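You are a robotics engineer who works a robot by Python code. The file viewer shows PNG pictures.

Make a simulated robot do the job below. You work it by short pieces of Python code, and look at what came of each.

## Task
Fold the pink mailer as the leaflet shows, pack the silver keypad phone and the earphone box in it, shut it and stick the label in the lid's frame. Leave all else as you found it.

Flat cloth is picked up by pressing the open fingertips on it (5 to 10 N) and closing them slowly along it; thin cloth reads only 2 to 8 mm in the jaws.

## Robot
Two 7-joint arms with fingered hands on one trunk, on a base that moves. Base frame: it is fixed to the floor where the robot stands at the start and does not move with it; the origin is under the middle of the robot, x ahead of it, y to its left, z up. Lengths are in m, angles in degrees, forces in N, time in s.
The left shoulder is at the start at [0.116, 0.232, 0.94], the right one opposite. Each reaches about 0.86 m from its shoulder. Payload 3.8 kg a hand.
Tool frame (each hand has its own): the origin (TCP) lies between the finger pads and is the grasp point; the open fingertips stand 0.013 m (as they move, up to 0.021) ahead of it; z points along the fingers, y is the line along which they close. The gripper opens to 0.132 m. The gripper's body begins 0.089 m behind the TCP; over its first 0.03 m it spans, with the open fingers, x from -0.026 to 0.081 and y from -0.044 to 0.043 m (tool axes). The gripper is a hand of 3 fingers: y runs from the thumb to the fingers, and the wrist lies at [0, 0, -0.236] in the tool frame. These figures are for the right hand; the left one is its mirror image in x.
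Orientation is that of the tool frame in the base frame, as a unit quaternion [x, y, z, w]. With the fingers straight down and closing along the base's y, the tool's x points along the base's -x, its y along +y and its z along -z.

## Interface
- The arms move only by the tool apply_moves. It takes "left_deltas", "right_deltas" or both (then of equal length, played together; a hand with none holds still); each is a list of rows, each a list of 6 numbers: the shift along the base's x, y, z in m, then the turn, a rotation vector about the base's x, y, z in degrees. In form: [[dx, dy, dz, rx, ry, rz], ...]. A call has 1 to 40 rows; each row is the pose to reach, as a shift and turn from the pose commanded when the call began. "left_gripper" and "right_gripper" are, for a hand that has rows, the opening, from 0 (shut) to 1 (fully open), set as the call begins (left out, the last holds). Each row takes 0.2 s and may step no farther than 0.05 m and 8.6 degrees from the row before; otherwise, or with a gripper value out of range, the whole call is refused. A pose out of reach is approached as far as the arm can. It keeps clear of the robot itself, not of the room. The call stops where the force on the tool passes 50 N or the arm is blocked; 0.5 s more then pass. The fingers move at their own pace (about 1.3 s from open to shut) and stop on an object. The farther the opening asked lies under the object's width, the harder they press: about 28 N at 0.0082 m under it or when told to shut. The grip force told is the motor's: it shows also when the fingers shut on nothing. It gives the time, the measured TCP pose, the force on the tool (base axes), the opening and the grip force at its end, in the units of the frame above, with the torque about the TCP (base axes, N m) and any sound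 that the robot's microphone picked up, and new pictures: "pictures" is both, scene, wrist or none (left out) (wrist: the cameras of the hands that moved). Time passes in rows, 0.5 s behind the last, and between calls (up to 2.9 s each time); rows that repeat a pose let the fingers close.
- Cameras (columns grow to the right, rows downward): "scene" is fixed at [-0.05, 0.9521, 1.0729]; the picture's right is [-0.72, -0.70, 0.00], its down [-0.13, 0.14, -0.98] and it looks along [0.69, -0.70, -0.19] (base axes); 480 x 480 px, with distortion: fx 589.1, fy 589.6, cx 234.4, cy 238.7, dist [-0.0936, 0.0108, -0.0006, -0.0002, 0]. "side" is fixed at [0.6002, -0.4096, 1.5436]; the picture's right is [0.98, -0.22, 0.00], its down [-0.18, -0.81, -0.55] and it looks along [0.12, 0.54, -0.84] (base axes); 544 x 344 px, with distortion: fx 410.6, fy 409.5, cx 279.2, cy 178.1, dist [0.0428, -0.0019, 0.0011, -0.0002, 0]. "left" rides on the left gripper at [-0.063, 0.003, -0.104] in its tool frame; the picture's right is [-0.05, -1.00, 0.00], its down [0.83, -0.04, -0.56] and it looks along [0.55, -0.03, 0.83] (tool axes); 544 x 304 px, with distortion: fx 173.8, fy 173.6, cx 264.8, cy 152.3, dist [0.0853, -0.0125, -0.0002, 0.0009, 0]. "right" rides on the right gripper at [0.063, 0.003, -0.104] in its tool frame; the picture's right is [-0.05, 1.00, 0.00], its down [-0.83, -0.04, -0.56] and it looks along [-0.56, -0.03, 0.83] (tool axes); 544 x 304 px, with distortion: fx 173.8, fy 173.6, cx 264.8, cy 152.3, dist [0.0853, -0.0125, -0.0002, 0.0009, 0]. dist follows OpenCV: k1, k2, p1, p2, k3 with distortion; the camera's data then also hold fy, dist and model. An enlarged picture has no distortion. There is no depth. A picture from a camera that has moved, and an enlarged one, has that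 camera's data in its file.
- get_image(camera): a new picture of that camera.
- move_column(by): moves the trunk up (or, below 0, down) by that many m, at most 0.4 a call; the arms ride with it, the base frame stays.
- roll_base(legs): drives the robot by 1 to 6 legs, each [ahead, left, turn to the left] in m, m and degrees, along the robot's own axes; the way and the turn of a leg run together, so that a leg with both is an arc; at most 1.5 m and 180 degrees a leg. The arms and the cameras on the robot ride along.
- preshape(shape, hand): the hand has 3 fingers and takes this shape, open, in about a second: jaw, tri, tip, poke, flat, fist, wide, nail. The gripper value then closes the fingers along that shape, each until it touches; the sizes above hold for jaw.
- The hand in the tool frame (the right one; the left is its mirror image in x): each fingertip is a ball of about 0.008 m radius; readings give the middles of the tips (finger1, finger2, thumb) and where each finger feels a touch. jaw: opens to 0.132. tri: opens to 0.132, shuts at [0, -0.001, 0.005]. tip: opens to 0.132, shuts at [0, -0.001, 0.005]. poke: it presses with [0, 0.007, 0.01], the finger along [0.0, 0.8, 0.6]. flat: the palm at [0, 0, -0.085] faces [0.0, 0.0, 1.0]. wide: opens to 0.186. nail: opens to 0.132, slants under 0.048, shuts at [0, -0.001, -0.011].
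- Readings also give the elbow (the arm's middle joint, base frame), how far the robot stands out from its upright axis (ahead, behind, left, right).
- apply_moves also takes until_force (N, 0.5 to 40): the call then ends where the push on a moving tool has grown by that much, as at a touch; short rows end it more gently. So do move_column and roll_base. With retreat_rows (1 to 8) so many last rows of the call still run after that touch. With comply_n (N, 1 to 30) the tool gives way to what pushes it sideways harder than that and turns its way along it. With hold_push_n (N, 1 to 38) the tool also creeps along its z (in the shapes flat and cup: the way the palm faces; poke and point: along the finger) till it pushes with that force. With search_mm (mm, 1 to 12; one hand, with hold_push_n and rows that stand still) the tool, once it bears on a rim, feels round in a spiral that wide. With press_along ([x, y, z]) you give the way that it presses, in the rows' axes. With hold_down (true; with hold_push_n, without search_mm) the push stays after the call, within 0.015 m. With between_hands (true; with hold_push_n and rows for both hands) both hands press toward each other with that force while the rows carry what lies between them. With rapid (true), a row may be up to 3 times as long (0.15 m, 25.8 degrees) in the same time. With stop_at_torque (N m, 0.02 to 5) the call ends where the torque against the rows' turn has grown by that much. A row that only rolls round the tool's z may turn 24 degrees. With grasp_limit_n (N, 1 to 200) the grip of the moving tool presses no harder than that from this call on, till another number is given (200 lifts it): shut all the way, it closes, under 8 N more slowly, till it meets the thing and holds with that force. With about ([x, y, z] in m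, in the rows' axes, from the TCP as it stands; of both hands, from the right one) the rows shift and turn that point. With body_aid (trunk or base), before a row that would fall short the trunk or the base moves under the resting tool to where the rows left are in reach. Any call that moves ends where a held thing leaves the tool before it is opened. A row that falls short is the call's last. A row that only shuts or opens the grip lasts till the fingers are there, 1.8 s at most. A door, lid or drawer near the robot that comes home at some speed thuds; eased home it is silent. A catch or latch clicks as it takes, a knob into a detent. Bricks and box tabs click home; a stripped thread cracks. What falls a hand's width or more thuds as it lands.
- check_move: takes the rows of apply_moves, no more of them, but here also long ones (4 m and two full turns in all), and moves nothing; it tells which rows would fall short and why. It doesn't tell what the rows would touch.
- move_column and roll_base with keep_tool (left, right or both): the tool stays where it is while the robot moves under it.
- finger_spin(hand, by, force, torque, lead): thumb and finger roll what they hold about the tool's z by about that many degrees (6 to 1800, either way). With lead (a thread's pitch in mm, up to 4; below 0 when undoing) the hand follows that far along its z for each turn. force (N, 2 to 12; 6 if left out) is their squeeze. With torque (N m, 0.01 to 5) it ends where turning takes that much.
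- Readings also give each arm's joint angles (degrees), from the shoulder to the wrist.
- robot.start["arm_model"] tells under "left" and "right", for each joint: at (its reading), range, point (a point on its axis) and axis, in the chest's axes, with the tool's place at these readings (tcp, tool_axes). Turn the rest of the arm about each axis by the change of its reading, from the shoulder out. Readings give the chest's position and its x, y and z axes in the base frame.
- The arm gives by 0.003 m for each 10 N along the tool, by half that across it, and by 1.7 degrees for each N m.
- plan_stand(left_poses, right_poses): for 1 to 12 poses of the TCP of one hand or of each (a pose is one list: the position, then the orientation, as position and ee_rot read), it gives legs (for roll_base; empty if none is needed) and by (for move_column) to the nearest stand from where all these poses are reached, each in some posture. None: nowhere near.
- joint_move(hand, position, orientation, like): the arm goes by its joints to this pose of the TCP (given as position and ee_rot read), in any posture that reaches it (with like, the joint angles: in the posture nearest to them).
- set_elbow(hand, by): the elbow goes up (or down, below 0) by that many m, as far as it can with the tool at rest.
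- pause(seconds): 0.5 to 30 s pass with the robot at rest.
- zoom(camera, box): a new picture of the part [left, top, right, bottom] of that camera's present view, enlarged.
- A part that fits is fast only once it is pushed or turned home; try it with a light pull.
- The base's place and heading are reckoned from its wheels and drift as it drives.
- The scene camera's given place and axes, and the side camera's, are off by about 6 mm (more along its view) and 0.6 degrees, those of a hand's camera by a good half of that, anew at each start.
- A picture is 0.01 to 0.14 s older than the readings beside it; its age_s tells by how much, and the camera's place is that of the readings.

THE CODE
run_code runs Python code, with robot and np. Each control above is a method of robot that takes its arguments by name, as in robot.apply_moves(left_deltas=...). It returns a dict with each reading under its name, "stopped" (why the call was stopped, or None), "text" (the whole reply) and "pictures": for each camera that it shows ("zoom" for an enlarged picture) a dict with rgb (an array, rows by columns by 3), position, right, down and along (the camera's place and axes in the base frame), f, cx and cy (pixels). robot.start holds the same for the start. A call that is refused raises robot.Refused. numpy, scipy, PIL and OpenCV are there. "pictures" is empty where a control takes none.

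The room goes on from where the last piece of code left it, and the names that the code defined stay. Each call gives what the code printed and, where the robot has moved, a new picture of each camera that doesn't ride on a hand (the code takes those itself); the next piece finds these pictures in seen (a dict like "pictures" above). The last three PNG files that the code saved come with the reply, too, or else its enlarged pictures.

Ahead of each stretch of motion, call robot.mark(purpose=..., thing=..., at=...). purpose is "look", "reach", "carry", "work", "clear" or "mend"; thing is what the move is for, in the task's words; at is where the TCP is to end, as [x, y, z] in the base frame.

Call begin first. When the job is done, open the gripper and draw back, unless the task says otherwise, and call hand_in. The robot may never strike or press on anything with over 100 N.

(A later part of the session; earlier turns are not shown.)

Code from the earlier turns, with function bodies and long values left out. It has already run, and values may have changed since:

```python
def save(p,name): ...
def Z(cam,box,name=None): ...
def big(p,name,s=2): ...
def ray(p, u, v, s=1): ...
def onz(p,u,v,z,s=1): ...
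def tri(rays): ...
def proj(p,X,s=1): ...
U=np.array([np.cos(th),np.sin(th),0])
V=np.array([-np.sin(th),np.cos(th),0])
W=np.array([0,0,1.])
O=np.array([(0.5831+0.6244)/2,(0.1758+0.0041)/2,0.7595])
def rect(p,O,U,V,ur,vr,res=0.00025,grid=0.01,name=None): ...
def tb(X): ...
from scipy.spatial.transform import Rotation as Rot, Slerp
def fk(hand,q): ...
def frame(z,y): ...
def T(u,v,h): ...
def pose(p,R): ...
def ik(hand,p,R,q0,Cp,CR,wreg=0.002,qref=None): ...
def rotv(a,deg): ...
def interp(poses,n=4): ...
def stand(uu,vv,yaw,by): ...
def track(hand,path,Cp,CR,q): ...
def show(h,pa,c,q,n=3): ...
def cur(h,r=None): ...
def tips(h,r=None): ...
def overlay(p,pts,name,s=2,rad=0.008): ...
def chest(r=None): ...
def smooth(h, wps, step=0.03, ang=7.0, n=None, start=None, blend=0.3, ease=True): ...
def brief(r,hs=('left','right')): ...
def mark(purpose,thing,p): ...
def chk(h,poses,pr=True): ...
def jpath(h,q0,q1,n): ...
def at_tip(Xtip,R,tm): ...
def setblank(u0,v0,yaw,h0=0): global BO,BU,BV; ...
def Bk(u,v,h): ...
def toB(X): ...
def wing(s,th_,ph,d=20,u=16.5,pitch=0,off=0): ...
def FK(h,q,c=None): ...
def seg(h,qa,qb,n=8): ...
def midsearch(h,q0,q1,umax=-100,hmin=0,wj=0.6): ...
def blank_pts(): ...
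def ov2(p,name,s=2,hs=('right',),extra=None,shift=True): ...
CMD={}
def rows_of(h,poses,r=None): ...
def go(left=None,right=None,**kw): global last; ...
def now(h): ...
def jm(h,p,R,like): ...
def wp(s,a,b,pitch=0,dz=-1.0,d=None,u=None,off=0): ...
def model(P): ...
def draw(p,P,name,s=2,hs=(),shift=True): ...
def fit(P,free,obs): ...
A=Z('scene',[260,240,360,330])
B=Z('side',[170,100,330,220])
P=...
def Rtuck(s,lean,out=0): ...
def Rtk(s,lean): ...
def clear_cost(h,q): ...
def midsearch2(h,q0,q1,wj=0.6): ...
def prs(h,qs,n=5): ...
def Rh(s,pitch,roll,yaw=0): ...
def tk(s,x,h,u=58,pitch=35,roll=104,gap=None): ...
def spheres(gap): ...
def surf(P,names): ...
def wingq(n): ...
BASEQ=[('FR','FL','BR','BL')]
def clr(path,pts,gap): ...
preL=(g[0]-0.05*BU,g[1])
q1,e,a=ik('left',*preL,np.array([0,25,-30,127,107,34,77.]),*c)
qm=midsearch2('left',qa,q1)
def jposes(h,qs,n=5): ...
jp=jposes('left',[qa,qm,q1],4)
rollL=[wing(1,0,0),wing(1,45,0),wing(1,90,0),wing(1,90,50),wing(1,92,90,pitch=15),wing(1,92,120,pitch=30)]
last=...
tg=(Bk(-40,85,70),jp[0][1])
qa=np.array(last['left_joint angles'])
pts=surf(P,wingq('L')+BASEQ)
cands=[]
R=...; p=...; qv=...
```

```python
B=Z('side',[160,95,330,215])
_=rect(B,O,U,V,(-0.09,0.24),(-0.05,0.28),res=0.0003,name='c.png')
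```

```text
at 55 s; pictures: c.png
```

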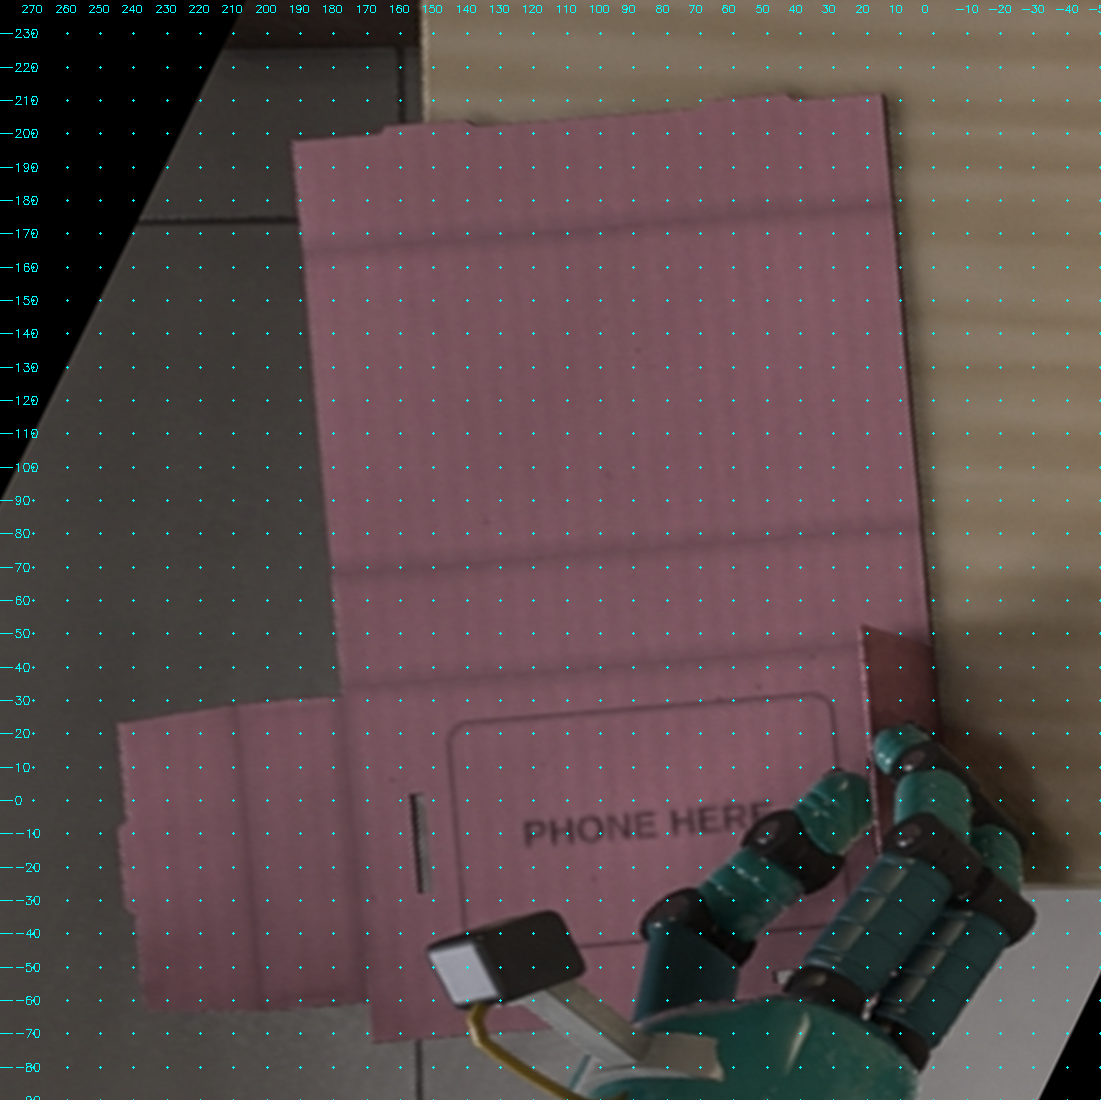

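```python
P.update(u0=-65.7,v0=80.6,yaw=4.9,thR=90,phR=151); setblank(-65.7,80.6,4.9)
c=chest(); pR,RR=now('right')
RH=rotv(BU,20)@frame(-W,BV)
tipf=np.array([0,0.0225,0.016])
holdR=at_tip(Bk(68,-8,8),RH,tipf); goal=(holdR[0]+0.065*W-0.01*BV,RH)
q0=np.array(last['right_joint angles'])
up=(pR+0.05*W-0.015*BV,Rh(-1,22,95,8))
qa,e,a=ik('right',*up,q0,*c); print(np.round(qa),e)
q1,e,a=ik('right',*goal,np.array([100,50,-75,110,95,-70,-10.]),*c); print(np.round(q1),e)
def clear_cost(h,q):
    p,R,pts=FK(h,q); cst=0
    for loc in ([0,0,0.015],[0.02,0.045,-0.035],[-0.02,0.045,-0.035],[0,-0.045,-0.035]):
        x=toB(p+R@np.array(loc)); pen=min(x[0]+25,58-x[2]); cst+=max(pen,0)**2+0.2*max(x[1]-20,0)**2
    return cst
qm=midsearch2('right',qa,q1); print(np.round(qm)); prs('right',[qa,qm,q1])
chk('right',[up])
```

```text
[ 33.   9. -29. 142. 159.  78. -74.] 0.008494188811013605
[111.  54. -70. 104.  99. -73. -21.] 0.0004339645097175724
[ 56.  74. -45. 124. 137.   0. -43.]
[  56. -100.   68.] [ 0.9   0.21 -0.37] wrist [-161. -130.  156.] elbow [-325. -268.  -52.]
[ 87. -97. 107.] [ 0.96  0.27 -0.12] wrist [-144. -141.  135.] elbow [-294. -336.  -35.]
[ 99. -84. 136.] [0.91 0.41 0.08] wrist [-123. -164.  117.] elbow [-266. -398.   -1.]
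[ 98. -72. 144.] [0.78 0.61 0.16] wrist [ -98. -199.  107.] elbow [-245. -453.   47.]
[ 90. -76. 127.] [0.62 0.78 0.08] wrist [ -72. -246.  108.] elbow [-234. -498.  108.]
[  82. -109.   95.] [ 0.48  0.87 -0.13] wrist [ -50. -303.  125.] elbow [-236. -531.  175.]

[  82. -109.   95.] [ 0.48  0.87 -0.13] wrist [ -50. -303.  125.] elbow [-236. -531.  175.]
[ 62. -55. 102.] [ 0.24  0.95 -0.19] wrist [ -14. -274.  148.] elbow [-194. -511.  179.]
[ 43. -21.  95.] [ 0.03  0.94 -0.35] wrist [  17. -241.  178.] elbow [-153. -487.  193.]
[34. -9. 82.] [-0.11  0.82 -0.56] wrist [  42. -205.  214.] elbow [-115. -459.  217.]
[ 42. -18.  72.] [-0.13  0.62 -0.78] wrist [  59. -166.  256.] elbow [ -84. -428.  251.]
[ 68. -45.  80.] [-0.03  0.34 -0.94] wrist [  68. -125.  302.] elbow [ -61. -395.  293.]

every row is in reach
at 55 s; pictures: scene, side
```

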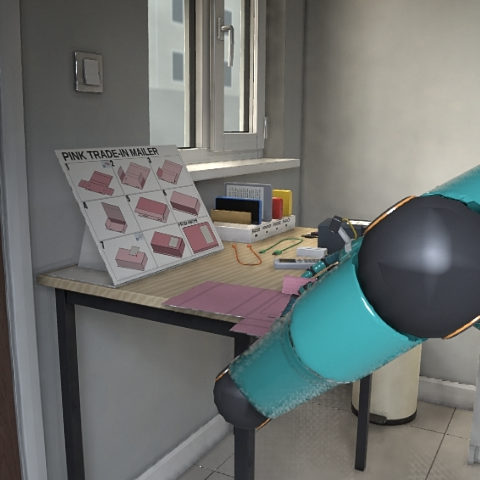

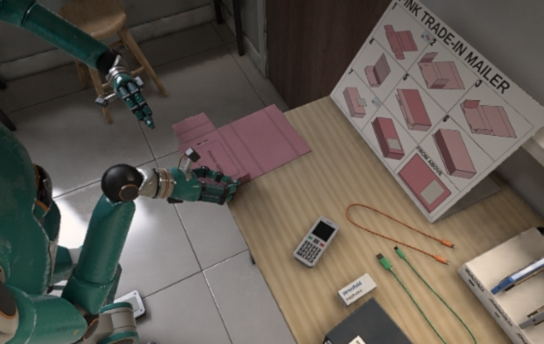

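```python
mark('clear','pink mailer, right wall',up[0])
r=go(right=[(pR,RR)]+smooth('right',[(pR+0.022*W,RR),up],start=(pR,RR),step=0.015),right_gripper=0.24)
big(Z('scene',[240,250,340,340]),'a.png')
qa=np.array(last['right_joint angles'])
mark('reach','pink mailer',holdR[0])
for t in (0.3,0.2,0.1):
    qv=qm+t*(q1-qm); p,R,_=FK('right',qv)
    sg=seg('right',qa,qv,8); print([tuple(np.round(toB(x[0])).astype(int).tolist()) for x in sg])
    if min(toB(x[0])[2] for x in sg)<60: continue
    try: jm('right',p,R,qv); break
    except robot.Refused as ex: print(ex)
chk('right',smooth('right',[goal],start=now('right'))+[holdR])
```

```text
t 57.8 stopped: None
left uvh [-116.9  249.3   35.4] F(uvw) [-0.2  0.4 -0.5] tq [-0.03, -0.01, 0.02] w 0.0225 g 0.1 q [29.1, 87.5, -40.5, 109.7, 8.3, 55.8, 35.6]
right uvh [ -6.4 -13.2  70. ] F(uvw) [0.  0.2 0.4] tq [-0.02, 0.02, 0.01] w 0.032 g 0.1 q [28.1, -0.8, -25.1, 141.6, 158.3, 73.7, -84.7]
  > right joints allow a turn about the tool's z of: [20.0, -140.0]
[(54, -99, 69), (81, -83, 119), (91, -57, 164), (87, -27, 196), (74, 3, 209), (59, 23, 201), (48, 27, 175), (45, 9, 138), (52, -36, 100)]
t 60.7 stopped: None
left uvh [-116.9  249.3   35.4] F(uvw) [ 0.3 -0.2 -0.4] tq [0.03, -0.01, 0.03] w 0.0225 g 0.0 q [29.1, 87.5, -40.6, 109.7, 8.3, 55.8, 35.6]
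right uvh [-13.8  48.7 102.4] F(uvw) [ 0.1 -0.2  0.2] tq [-0.04, 0.03, 0.02] w 0.0319 g 0.0 q [69.9, 66.9, -49.6, 117.5, 122.1, -23.4, -34.2]
every row is in reach
at 61 s; pictures: scene, side, a.png
```

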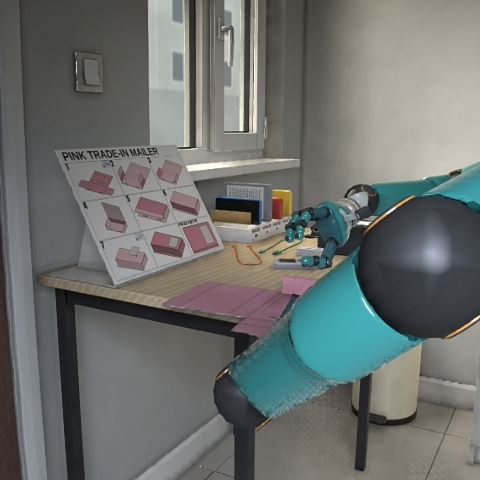

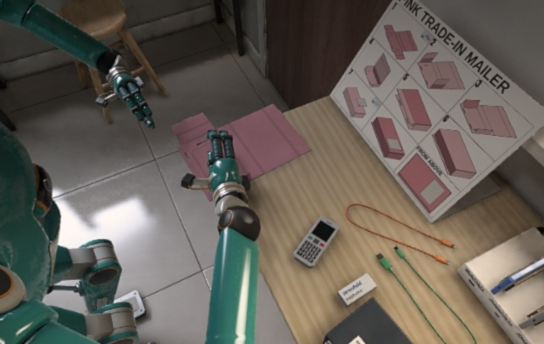

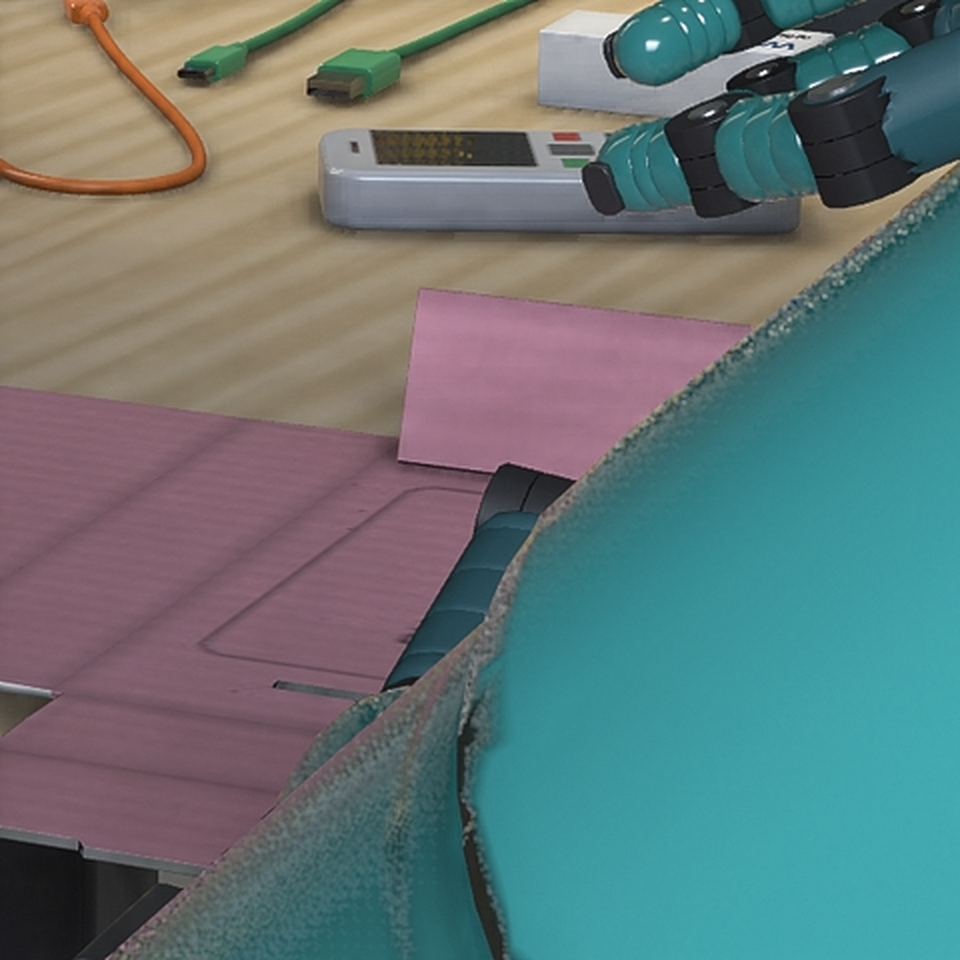

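```python
last=robot.preshape(shape='flat',hand='right'); brief(last,['right']); print(last['right_fingertips'])
tipf=np.mean(last['right_fingertips'][:2],axis=0)
g=wing(1,0,0,21,17); preL=(g[0]-0.045*BU,g[1])
rollL=[wing(1,0,0),wing(1,45,0),wing(1,90,0),wing(1,90,50),wing(1,92,90,pitch=15),wing(1,92,120,pitch=30)]
pl=smooth('left',[preL],start=now('left'),ang=8); print(len(pl)); tl=chk('left',pl+rollL)
qa=np.array(last['left_joint angles']); q1,e,a=ik('left',*preL,np.array([0,25,-30,127,107,34,77.]),*chest()); print(np.round(q1)); prs('left',[qa,q1],6)
```

```text
t 61.6 stopped: None
right uvh [-14.   49.  102.8] F(uvw) [0.3 0.1 0.2] tq [0.01, -0.02, 0.01] w 0.0 g 0.1 q [69.9, 66.9, -49.6, 117.6, 122.1, -23.3, -34.2]
[[0.0127, 0.0219, 0.0163], [-0.0125, 0.0222, 0.0159], [0.0002, 0.0212, 0.0022]]
24
left hand would fall short: row 10, 11, 12, 13, 14, 15, 16, 17, 18, 19, 20, 21, 22, 23, 24, 25, 26, 27, 28, 29 (row 10: joint 4 at its end (1 is at the shoulder); short by 0.002 m and 5.0 degrees; another posture of the arm reaches the last pose; with body_aid the robot looks for a place from which the rows are in reach)
[ -4.  21. -35. 134.  91.  43.  83.]
[-34. 173.  33.] [ 0.14 -0.99 -0.  ] wrist [-46. 409.  33.] elbow [-237.  542.  221.]
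[-36. 138.  52.] [ 0.32 -0.91  0.28] wrist [-92. 358. -14.] elbow [-260.  533.  160.]
[-28. 125.  63.] [ 0.53 -0.72  0.44] wrist [-140.  305.  -42.] elbow [-296.  514.  106.]
[-19. 128.  61.] [ 0.74 -0.48  0.47] wrist [-184.  255.  -51.] elbow [-339.  485.   61.]
[-15. 135.  45.] [ 0.89 -0.24  0.38] wrist [-220.  209.  -44.] elbow [-388.  446.   29.]
[-18. 141.  22.] [ 0.98 -0.04  0.2 ] wrist [-247.  171.  -26.] elbow [-437.  400.    9.]
[-28. 142.  -1.] [1.   0.09 0.  ] wrist [-264.  142.   -1.] elbow [-483.  346.    3.]
at 62 s; pictures: scene, side
```

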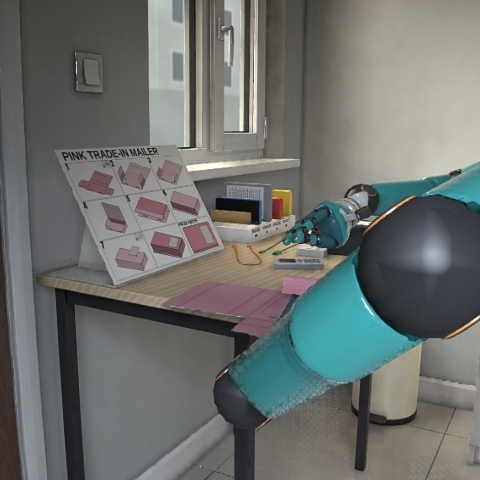

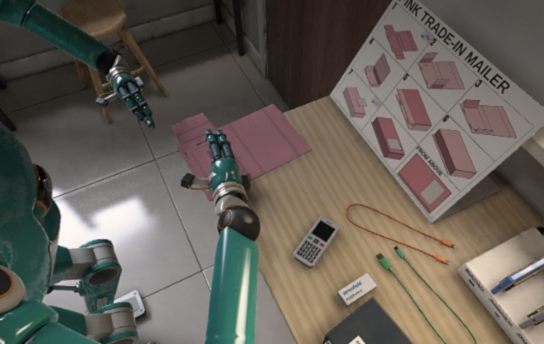

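```python
holdR=at_tip(Bk(66,-8,8),RH,tipf)
mark('reach','pink mailer',holdR[0])
r=go(right=smooth('right',[(holdR[0]+0.045*W,rotv(BU,8)@RH),(holdR[0]+0.007*W,RH)],start=now('right'),step=0.02,ang=8))
r=go(right=[(holdR[0]+W*h/1000,RH) for h in (3,0,-3,-6)],until_force=3)
p0,R0_=cur('right'); o1=BO.copy(); yaw1=4.9
setblank(-38,85,0); o2=BO.copy()
def carry(t,p0,R0_,o1,o2,dyaw):
    Rz=rotv(W,dyaw*t); pe=o2+rotv(W,dyaw)@(p0-o1); return p0+(pe-p0)*t,Rz@R0_
path=[carry(t,p0,R0_,o1,o2,-4.9) for t in (0,0,0.1,0.35,0.65,0.9,1,1)]
mark('work','pink mailer',path[-1][0])
r=go(right=path,hold_push_n=11,press_along=[0,0,-1],hold_down=True)
B=Z('side',[160,95,330,215])
_=rect(B,O,U,V,(-0.07,0.26),(-0.05,0.28),res=0.0003,name='c.png')
```

```text
t 64.3 stopped: None
left uvh [-116.9  249.2   35.4] F(uvw) [-0.3 -0.1  0.3] tq [0.02, 0.02, 0.0] w 0.0225 g 0.0 q [29.1, 87.3, -40.6, 109.6, 8.2, 55.8, 35.6]
right uvh [-0.1 52.3 24.2] F(uvw) [ 0.  -0.7 -0.3] tq [-0.03, -0.03, -0.02] w 0.0 g 0.1 q [107.6, 50.9, -75.6, 102.5, 93.5, -66.7, -20.6]
  > right joints allow a turn about the tool's z of: [190.0, -150.0]
t 65.7 stopped: stopped in row 4 (right hand): the force on the tool changed by as much as was asked; the commanded pose now lies on the row's line, as far along as the tool got
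left uvh [-117.   249.2   35.4] F(uvw) [ 0.5  1.4 -0.4] tq [0.0, -0.01, 0.0] w 0.0225 g 0.1 q [29.1, 87.3, -40.6, 109.6, 8.2, 55.8, 35.6]
right uvh [ 1.8 51.  17.7] F(uvw) [-0.  -0.2  1. ] tq [0.04, 0.01, -0.01] w 0.0 g 0.1 q [106.8, 50.8, -75.8, 102.6, 92.8, -66.1, -20.5]
  > right joints allow a turn about the tool's z of: [190.0, -150.0]
  > stopped in row 4 (right hand): the force on the tool changed by as much as was asked; the commanded pose now lies on the row's line, as far along as the tool got
t 67.8 stopped: None
left uvh [-117.8  250.2   36.5] F(uvw) [ 0.6 -0.2  0.3] tq [0.01, 0.02, -0.04] w 0.0225 g 0.0 q [29.1, 87.3, -40.7, 109.5, 8.2, 55.8, 35.6]
right uvh [23.2 51.  17. ] F(uvw) [-4.9 -0.2 11.3] tq [0.27, 0.12, 0.16] w 0.0 g 0.1 q [106.3, 49.9, -75.1, 98.3, 92.7, -65.6, -20.2]
  > right_still pressing with: 11
  > right_touch: [-, [-0.0083, 0.0215, 0.0139], -]
  > right joints allow a turn about the tool's z of: [190.0, -150.0]
at 68 s; pictures: scene, side, c.png
```

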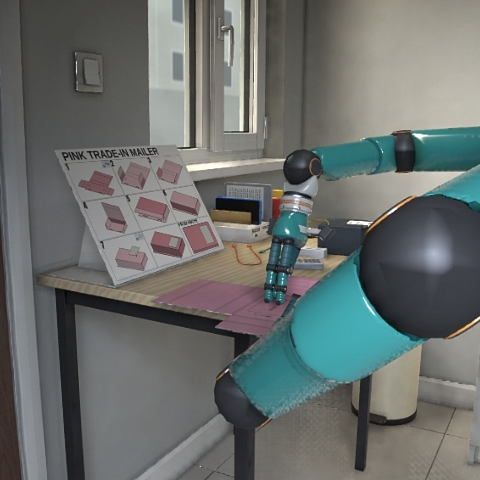

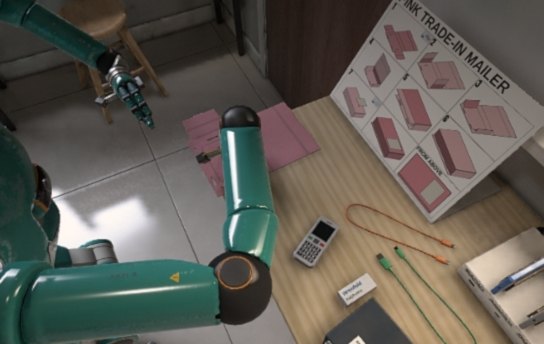

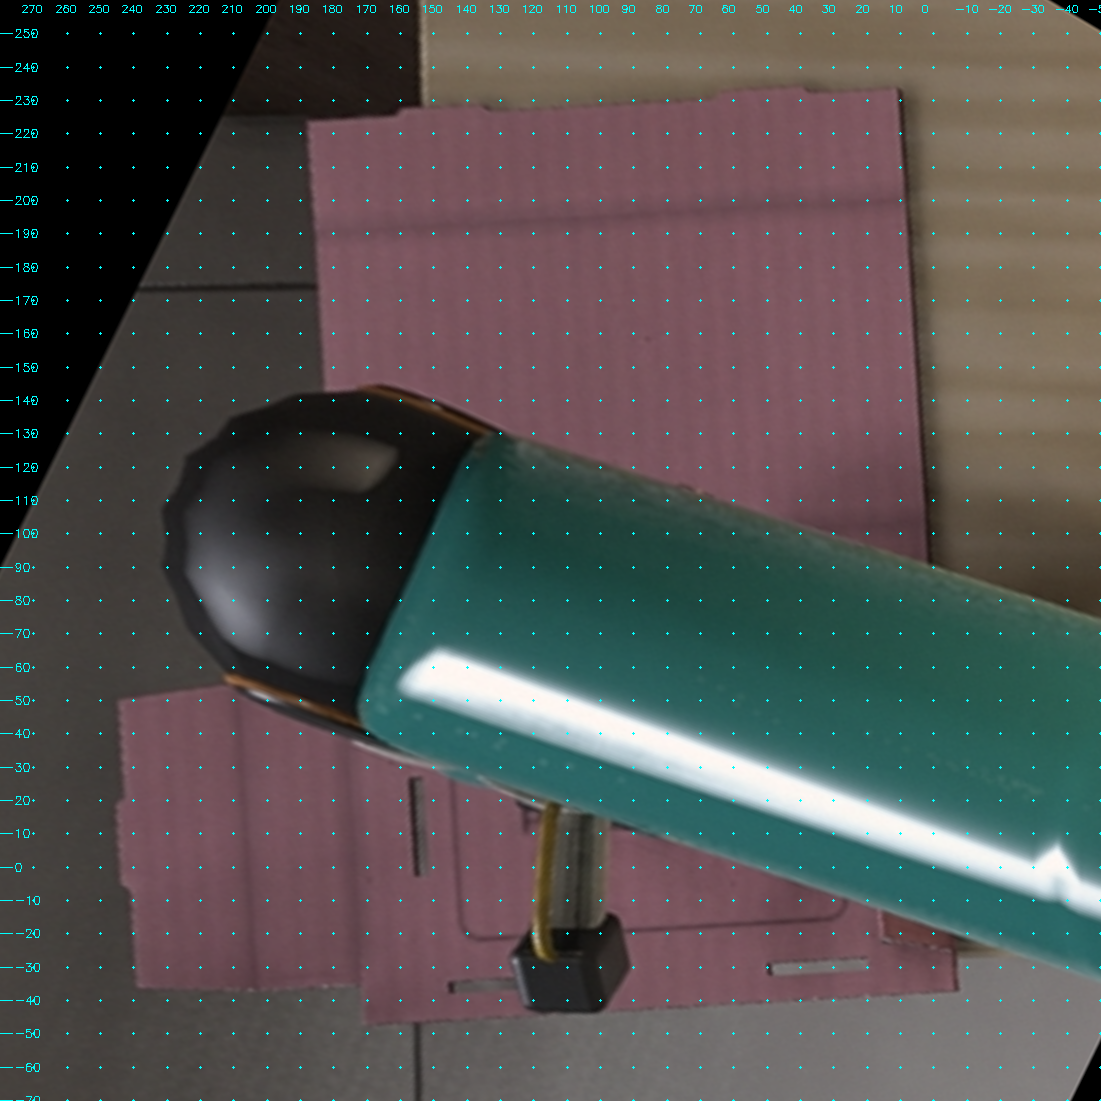

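```python
P.update(u0=-42.7,v0=82,yaw=3.4); setblank(-42.7,82,3.4)
g=wing(1,0,0,21,17); preL=(g[0]-0.036*BU,g[1])
qa=np.array(last['left_joint angles']); q1,e,a=ik('left',*preL,np.array([0,25,-30,127,107,34,77.]),*chest()); print(np.round(q1))
sg=seg('left',qa,q1,10); cl=clr([(x[0],x[1]) for x in sg],surf(P,wingq('L')+BASEQ),0.04); print(cl)
mark('reach','pink mailer, left wing',preL[0])
if min(cl)>8:
    jm('left',*preL,q1)
    rollL=[wing(1,0,0),wing(1,45,0),wing(1,90,0),wing(1,90,50),wing(1,92,90,pitch=15),wing(1,92,120,pitch=30)]
    chk('left',rollL)
    draw(Z('scene',[190,270,330,370]),P,'a.png',hs=['left']); draw(Z('side',[140,90,240,190]),P,'b.png',hs=['left']); draw(robot.get_image(camera='left')['pictures']['left'],P,'c.png',hs=['left'],shift=False)
```

```text
[  1.  21. -31. 132. 100.  41.  78.]
[67, 67, 68, 68, 67, 50, 31, 12, 6, 12, 24]
at 68 s; pictures: none, as the robot has not moved
```

```python
preL=(g[0]-0.046*BU,g[1]); q1,e,a=ik('left',*preL,q1,*chest())
sg=seg('left',qa,q1,10); cl=clr([(x[0],x[1]) for x in sg],surf(P,wingq('L')+BASEQ),0.04); print(cl)
mark('reach','pink mailer, left wing',preL[0])
if min(cl)>8:
    jm('left',*preL,q1)
    rollL=[wing(1,0,0),wing(1,45,0),wing(1,90,0),wing(1,90,50),wing(1,92,90,pitch=15),wing(1,92,120,pitch=30)]
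    chk('left',rollL)
    draw(Z('scene',[190,270,330,370]),P,'a.png',hs=['left']); draw(Z('side',[140,90,240,190]),P,'b.png',hs=['left']); draw(robot.get_image(camera='left')['pictures']['left'],P,'c.png',hs=['left'],shift=False)
```

```text
[67, 68, 70, 70, 66, 49, 31, 17, 14, 21, 33]
t 71.2 stopped: None
left uvh [-83.  222.6   1. ] F(uvw) [ 0.6 -0.   0. ] tq [0.02, 0.04, -0.01] w 0.0225 g 0.1 q [-0.4, 20.6, -31.7, 132.3, 97.3, 40.5, 80.1]
right uvh [23.6 50.8 17. ] F(uvw) [-4.1 -0.3 12.7] tq [0.32, 0.15, 0.15] w 0.0 g 0.0 q [106.2, 49.9, -75.1, 98.2, 92.7, -65.5, -20.2]
  > right_still pressing with: 11
left hand would fall short: row 5, 6 (row 5: the arm would meet the robot's body; short by 0.002 m and 39.0 degrees; another posture of the arm reaches the last pose; with body_aid the robot looks for a place from which the rows are in reach)
at 71 s; pictures: scene, side, a.png, b.png, c.png
```

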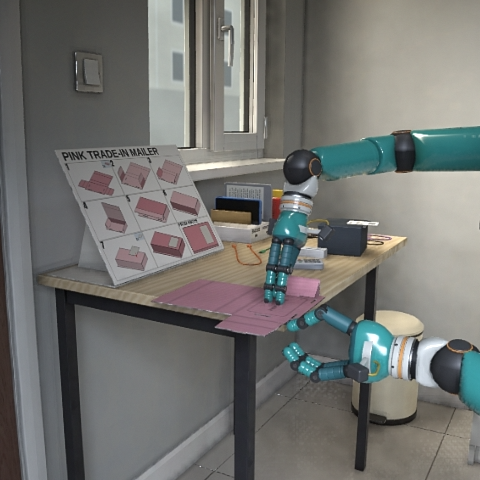

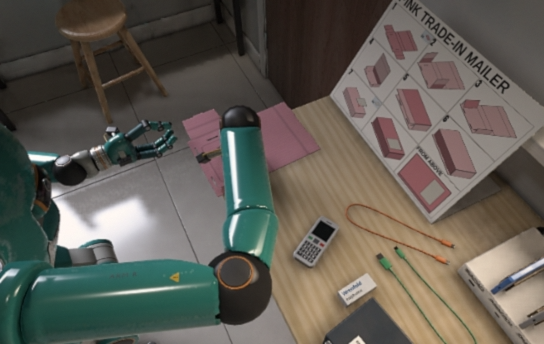

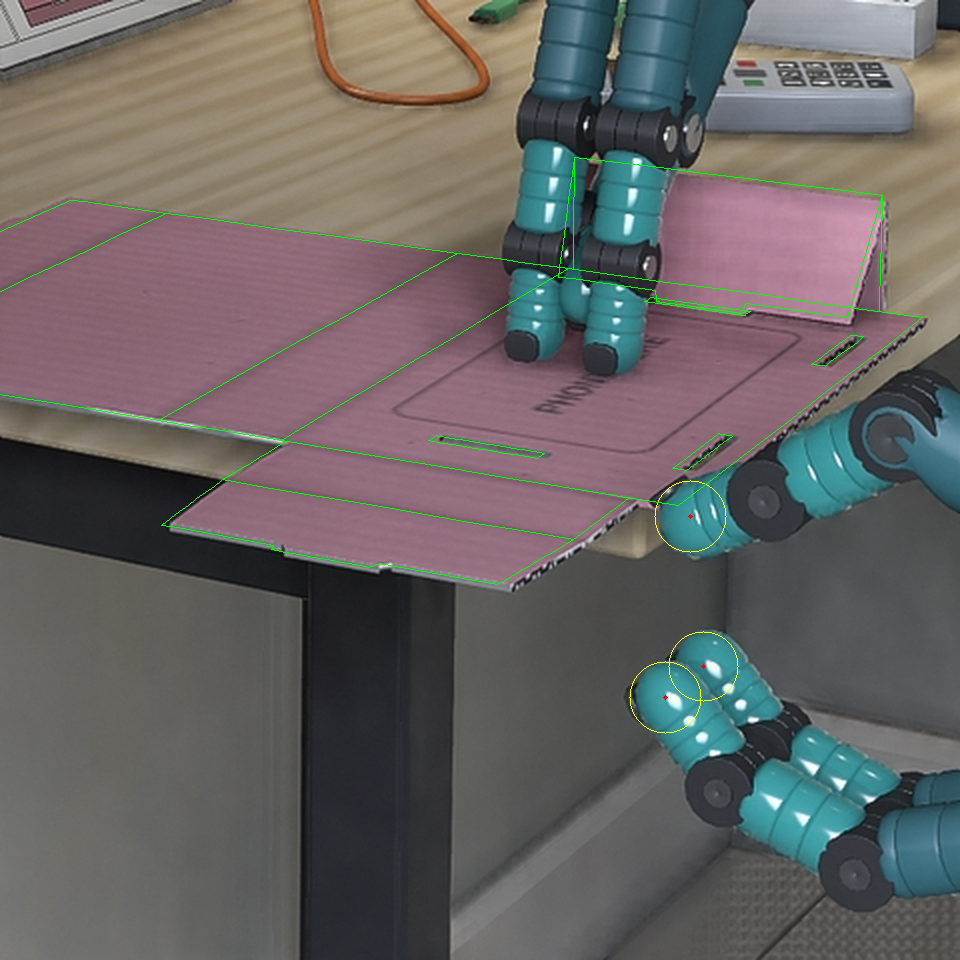

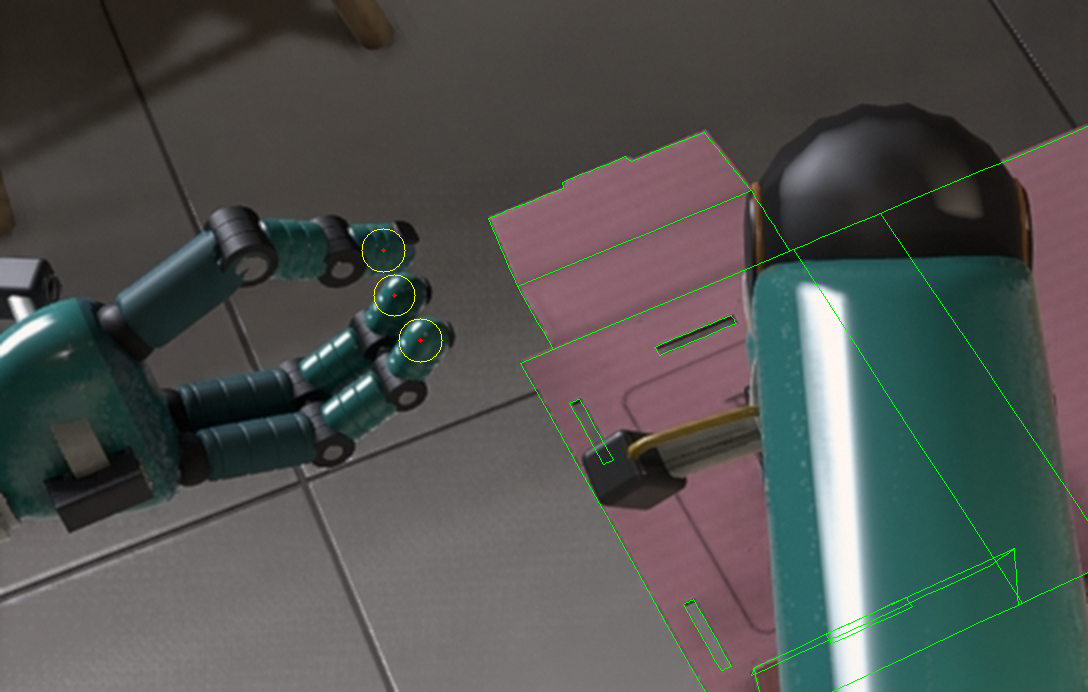

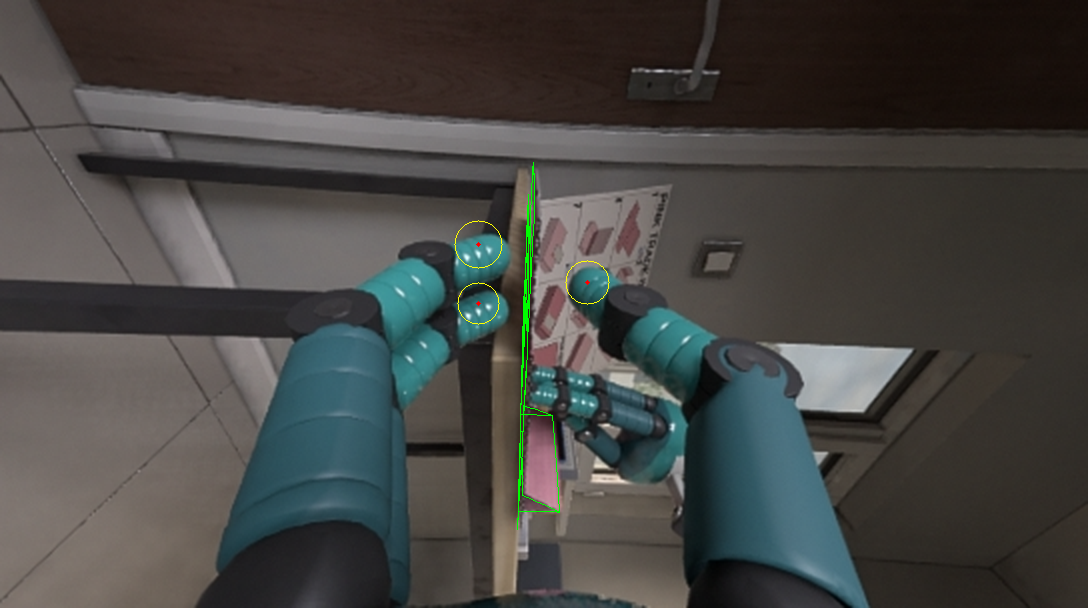

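```python
base=[wing(1,0,0),wing(1,45,0),wing(1,90,0),wing(1,90,40)]
def tryroll(seq): 
    print(seq,end=' -> '); chk('left',base+[wing(1,a,b,pitch=pt) for a,b,pt in seq])
tryroll([(90,60,0),(90,70,0),(90,80,0),(90,90,0),(90,100,0),(90,120,0)])
tryroll([(90,60,3),(90,70,6),(90,80,10),(90,90,15),(90,100,20),(90,110,25),(90,120,28)])
tryroll([(80,60,3),(75,80,6),(70,100,12),(70,110,20),(70,120,25)])
q=np.array(last['left_joint angles']); c=chest()
for g_ in base+[wing(1,90,70,pitch=6),wing(1,90,90,pitch=15),wing(1,90,120,pitch=28)]:
    q,e,a=ik('left',*g_,q,*c); p_,R_,pts_=FK('left',q); print(np.round(q),'wrist',np.round(tb(pts_[5])),'elbow',np.round(tb(pts_[3])),'cam',np.round(tb(p_+R_@np.array([-0.063,0,-0.104]))))
p_,R_=cur('right'); print('right cam',tb(p_+R_@np.array([0.063,0,-0.104])), 'chest',tb(c[0]))
```

```text
[(90, 60, 0), (90, 70, 0), (90, 80, 0), (90, 90, 0), (90, 100, 0), (90, 120, 0)] -> left hand would fall short: row 9, 10 (row 9: the arm would meet the robot's body; short by 0.001 m and 52.0 degrees; another posture of the arm reaches the last pose; with body_aid the robot looks for a place from which the rows are in reach)
[(90, 60, 3), (90, 70, 6), (90, 80, 10), (90, 90, 15), (90, 100, 20), (90, 110, 25), (90, 120, 28)] -> left hand would fall short: row 9, 10, 11 (row 9: the arm would meet the robot's body; short by 0.0 m and 32.0 degrees; another posture of the arm reaches the last pose; with body_aid the robot looks for a place from which the rows are in reach)
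[(80, 60, 3), (75, 80, 6), (70, 100, 12), (70, 110, 20), (70, 120, 25)] -> left hand would fall short: row 9 (row 9: the arm would meet the robot's body; short by 0.001 m and 28.0 degrees; another posture of the arm reaches the last pose; with body_aid the robot looks for a place from which the rows are in reach)
[  8.  21. -29. 129. 107.  42.  75.] wrist [-273.  209.    1.] elbow [-510.  390.  -22.] cam [-145.  279.    1.]
[ 12.  22. -33. 135. 114.  50.  21.] wrist [-272.  194.   39.] elbow [-486.  392.  -27.] cam [-143.  246.   83.]
[ 17.  18. -38. 134. 113.  54. -30.] wrist [-270.  157.   55.] elbow [-465.  362.  -40.] cam [-138.  164.  118.]
[ 18.  17. -40. 133. 111.  55. -69.] wrist [-269.  144.   51.] elbow [-459.  355.  -42.] cam [-135.  111.   99.]
[  21.   19.  -41.  135.  121.   62. -104.] wrist [-267.  146.   66.] elbow [-438.  367.  -41.] cam [-132.   90.   75.]
[  28.   18.  -42.  138.  131.   76. -131.] wrist [-258.  137.   98.] elbow [-402.  357.  -44.] cam [-127.   81.   64.]
[  35.    8.  -43.  131.  126.   96. -165.] wrist [-233.   84.  123.] elbow [-365.  290.  -48.] cam [-115.   67.   38.]
right cam [-39.003   13.0705 114.2095] chest [-442.3662   44.9923  284.3   ]
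at 71 s; pictures: scene, side
```

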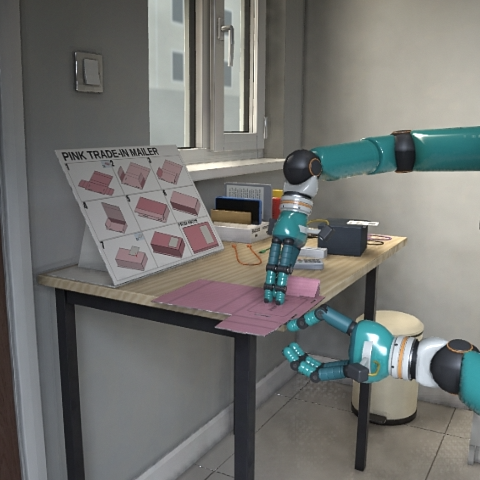

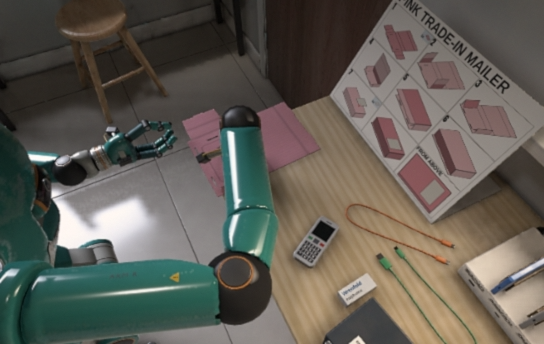

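```python
def rows_of(h,poses,r=None):
    p0,R0_=CMD.get(h) or cur(h,r); out=[]; prev=np.zeros(3)
    for p,R in poses:
        rv=np.degrees(Rot.from_matrix(R@R0_.T).as_rotvec()); n=np.linalg.norm(rv)
        if n>1e-6:
            alt=rv*(1-360/n)
            if np.linalg.norm(alt-prev)<np.linalg.norm(rv-prev): rv=alt
        prev=rv; out.append([float(x) for x in np.r_[p-p0,rv]])
    return out
tryroll([(90,60,3),(90,70,6),(90,80,10),(90,90,15),(90,100,20),(90,110,25),(90,120,28)])
```

```text
[(90, 60, 3), (90, 70, 6), (90, 80, 10), (90, 90, 15), (90, 100, 20), (90, 110, 25), (90, 120, 28)] -> every row is in reach
at 71 s; pictures: scene, side
```

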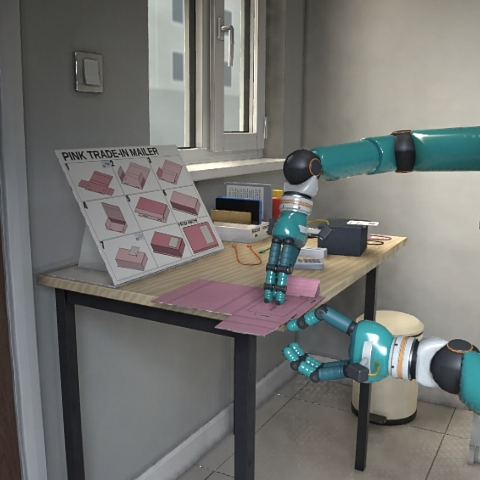

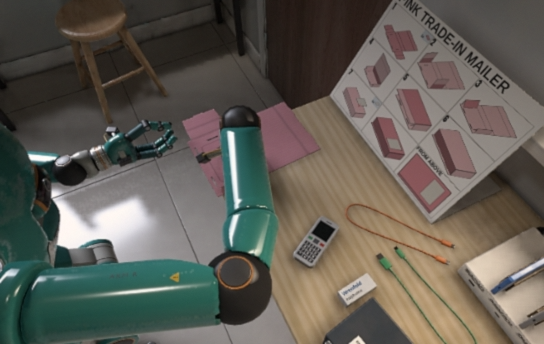

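```python
def wing(s,th_,ph,d=21,u=20,pitch=0,off=0,L=32.5):
    a=np.radians(th_); b=np.radians(th_+ph)
    dvec=s*BV*np.cos(b)+W*np.sin(b); nout=s*BV*np.sin(b)-W*np.cos(b)
    P_=Bk(u+4.5,s*(88+L*np.cos(a)),L*np.sin(a))+dvec*d/1000+nout*(0.8+off)/1000
    pr_=np.radians(pitch); R=frame(BU*np.cos(pr_)-nout*np.sin(pr_),nout)
    return P_-R[:,2]*0.0045,R
g=wing(1,0,0)
mark('reach','pink mailer, left wing',g[0])
r=go(left=smooth('left',[g],start=now('left'),step=0.012))
r=go(left=[g]*3,left_gripper=0.0,grasp_limit_n=9); print(r['left_fingertips'],toB(cur('left')[0]))
draw(Z('scene',[190,270,330,370]),P,'a.png',hs=['left']); draw(Z('side',[140,90,240,190]),P,'b.png',hs=['left'])
```

```text
t 72.8 stopped: None
left uvh [-33.8 223.1   3.5] F(uvw) [-0.4  0.5  0.6] tq [-0.04, 0.0, 0.01] w 0.0225 g 0.0 q [7.5, 19.6, -27.7, 128.8, 107.7, 40.2, 73.6]
right uvh [23.6 50.8 17. ] F(uvw) [-3.5 -0.3 11.4] tq [0.26, 0.1, 0.12] w 0.0 g 0.0 q [106.2, 49.9, -75.2, 98.2, 92.7, -65.5, -20.2]
  > right_still pressing with: 11
  > left joints allow a turn about the tool's z of: [270.0, -100.0]
t 74.5 stopped: None
left uvh [-33.3 222.9   3.7] F(uvw) [ 1.1 -0.5  0.4] tq [-0.03, 0.01, 0.01] w 0.0001 g 8.9 q [7.6, 19.6, -27.7, 128.8, 107.9, 40.2, 73.5]
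right uvh [23.7 50.7 17. ] F(uvw) [-3.4 -0.  10.8] tq [0.29, 0.12, 0.09] w 0.0 g 0.0 q [106.2, 49.9, -75.1, 98.2, 92.7, -65.5, -20.1]
  > left_mean force: [-0.01, -0.05, 0.17]
  > left_touch: [[-0.0115, 0.0029, 0.0043], [0.0109, 0.0018, 0.0051], [-0.0005, 0.0007, 0.0039]]
  > right_mean force: [-3.79, -0.81, 10.84]
  > right_still pressing with: 11
  > left joints allow a turn about the tool's z of: [270.0, -100.0]
[[-0.013, 0.0087, 0.0056], [0.0126, 0.0085, 0.0051], [-0.0002, -0.0056, 0.0043]] [ 20.3049 140.9784   1.7   ]
at 75 s; pictures: scene, side, a.png, b.png
```

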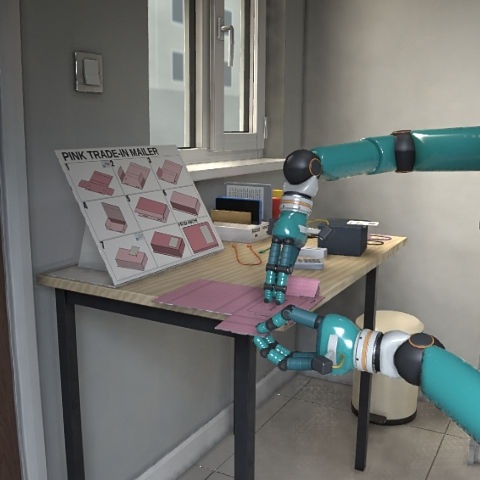

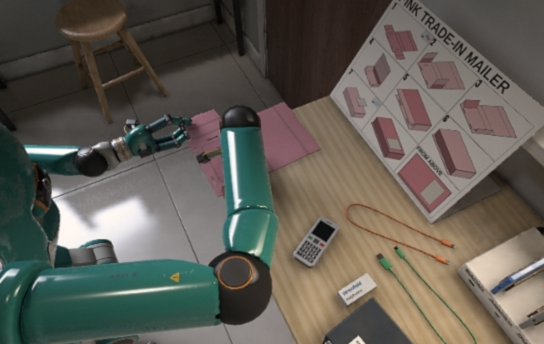

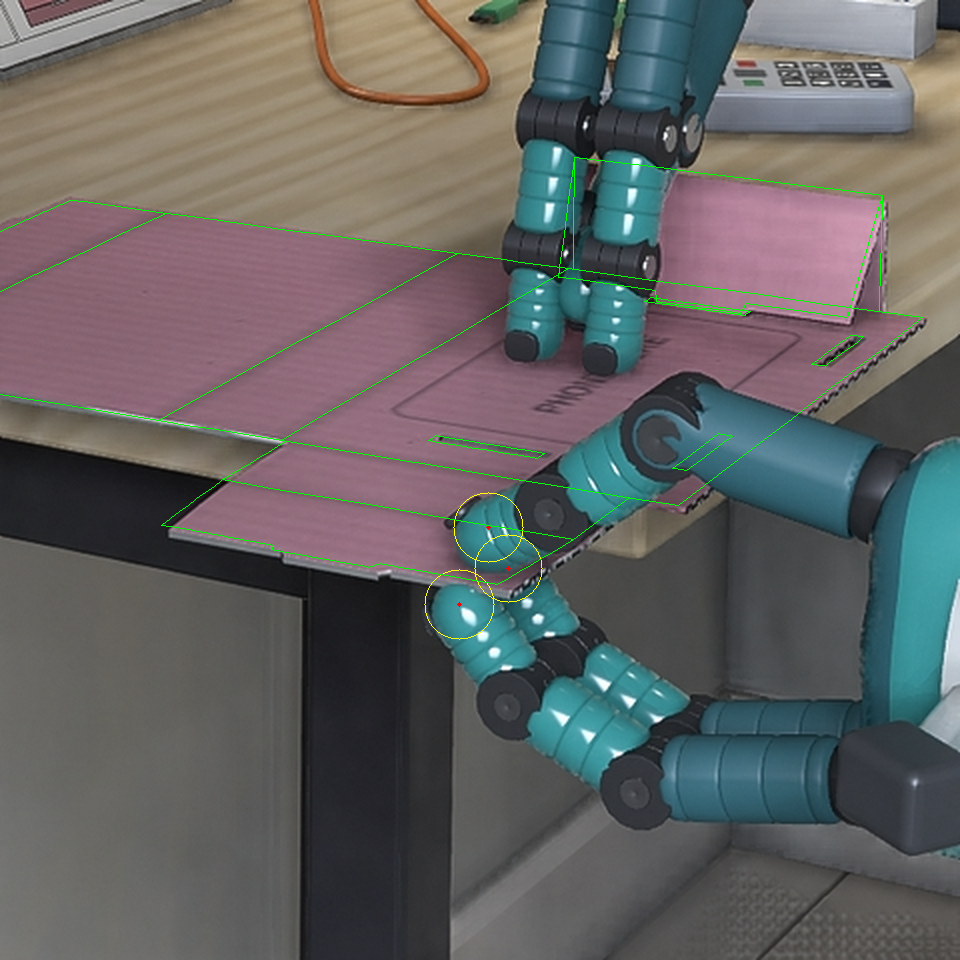

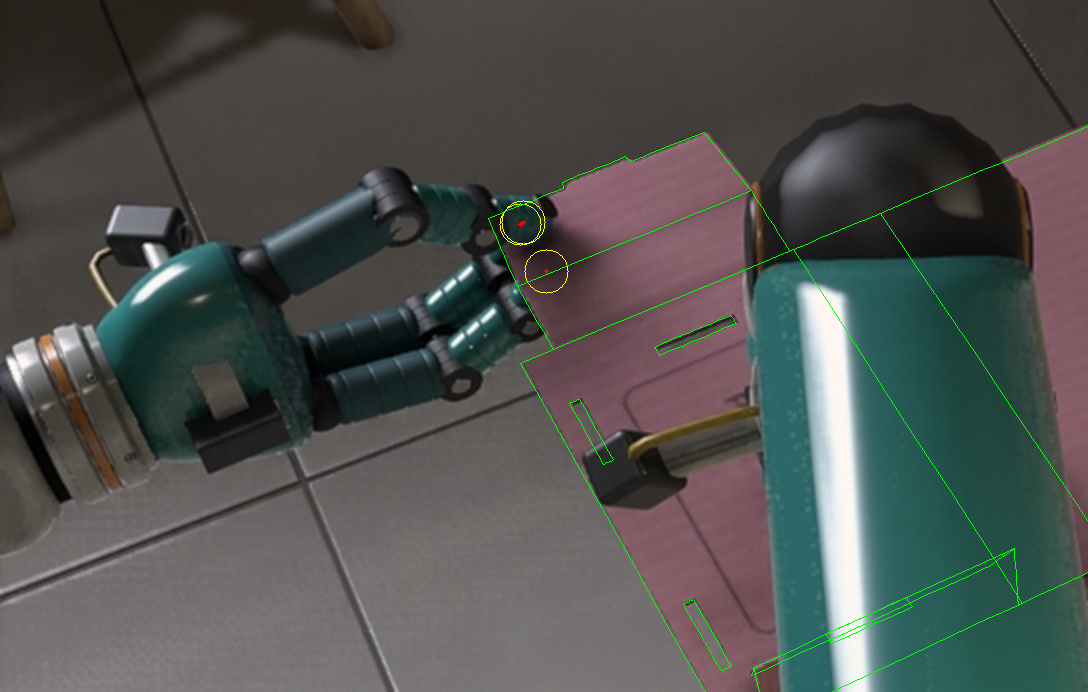

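```python
def fold_path(s):
    seq=[(a,0,0) for a in (3,10,18,26,34,42,50,58,66,74,82,88,92)]
    seq+=[(92,b,pt) for b,pt in ((6,0),(14,0),(22,0),(30,0),(38,0),(46,1),(54,3),(61,6),(68,9),(75,12),(82,15),(89,18),(96,21),(103,24),(110,26),(116,27),(120,28))]
    return [(lambda g:(g[0]-0.001*W*min(1,a/45)*(1 if b<80 else 0.3),g[1]))(wing(s,a,b,d=20.7,u=20.3,pitch=pt)) for a,b,pt in seq]
path=fold_path(1); t=chk('left',path)
mark('work','pink mailer, left wing',path[-1][0])
if 'every' in t:
    r=go(left=path,grasp_limit_n=8,pictures='wrist'); print(toB(cur('left')[0]),toB(path[-1][0]))
    P.update(thL=92,phL=120)
    draw(Z('scene',[190,250,330,350]),P,'a.png',hs=['left']); draw(Z('side',[140,90,240,190]),P,'b.png',hs=['left']); big(robot.get_image(camera='right')['pictures']['right'],'c.png')
```

```text
every row is in reach
t 80.9 stopped: None
left uvh [-27.3 149.3  25.9] F(uvw) [ 1.5 -0.6 -2. ] tq [-0.06, -0.12, -0.06] w 0.0001 g 8.1 q [44.1, 16.2, -49.9, 130.9, 131.0, 106.6, -157.9]
right uvh [24.5 52.1 14.4] F(uvw) [-2.5 -0.2 10.2] tq [0.27, 0.08, 0.07] w 0.0 g 0.1 q [106.2, 50.0, -75.1, 98.4, 92.6, -65.4, -19.8]
  > left_touch: [[-0.0121, 0.0037, 0.0097], [0.0116, 0.0008, 0.0083], [0.001, -0.0041, -0.0004]]
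  > right_still pressing with: 11
  > left joints allow a turn about the tool's z of: [20.0, -130.0]
[21.9375 67.1558 23.9   ] [20.8267 67.7677 23.6809]
at 81 s; pictures: scene, side, a.png, b.png, c.png
```

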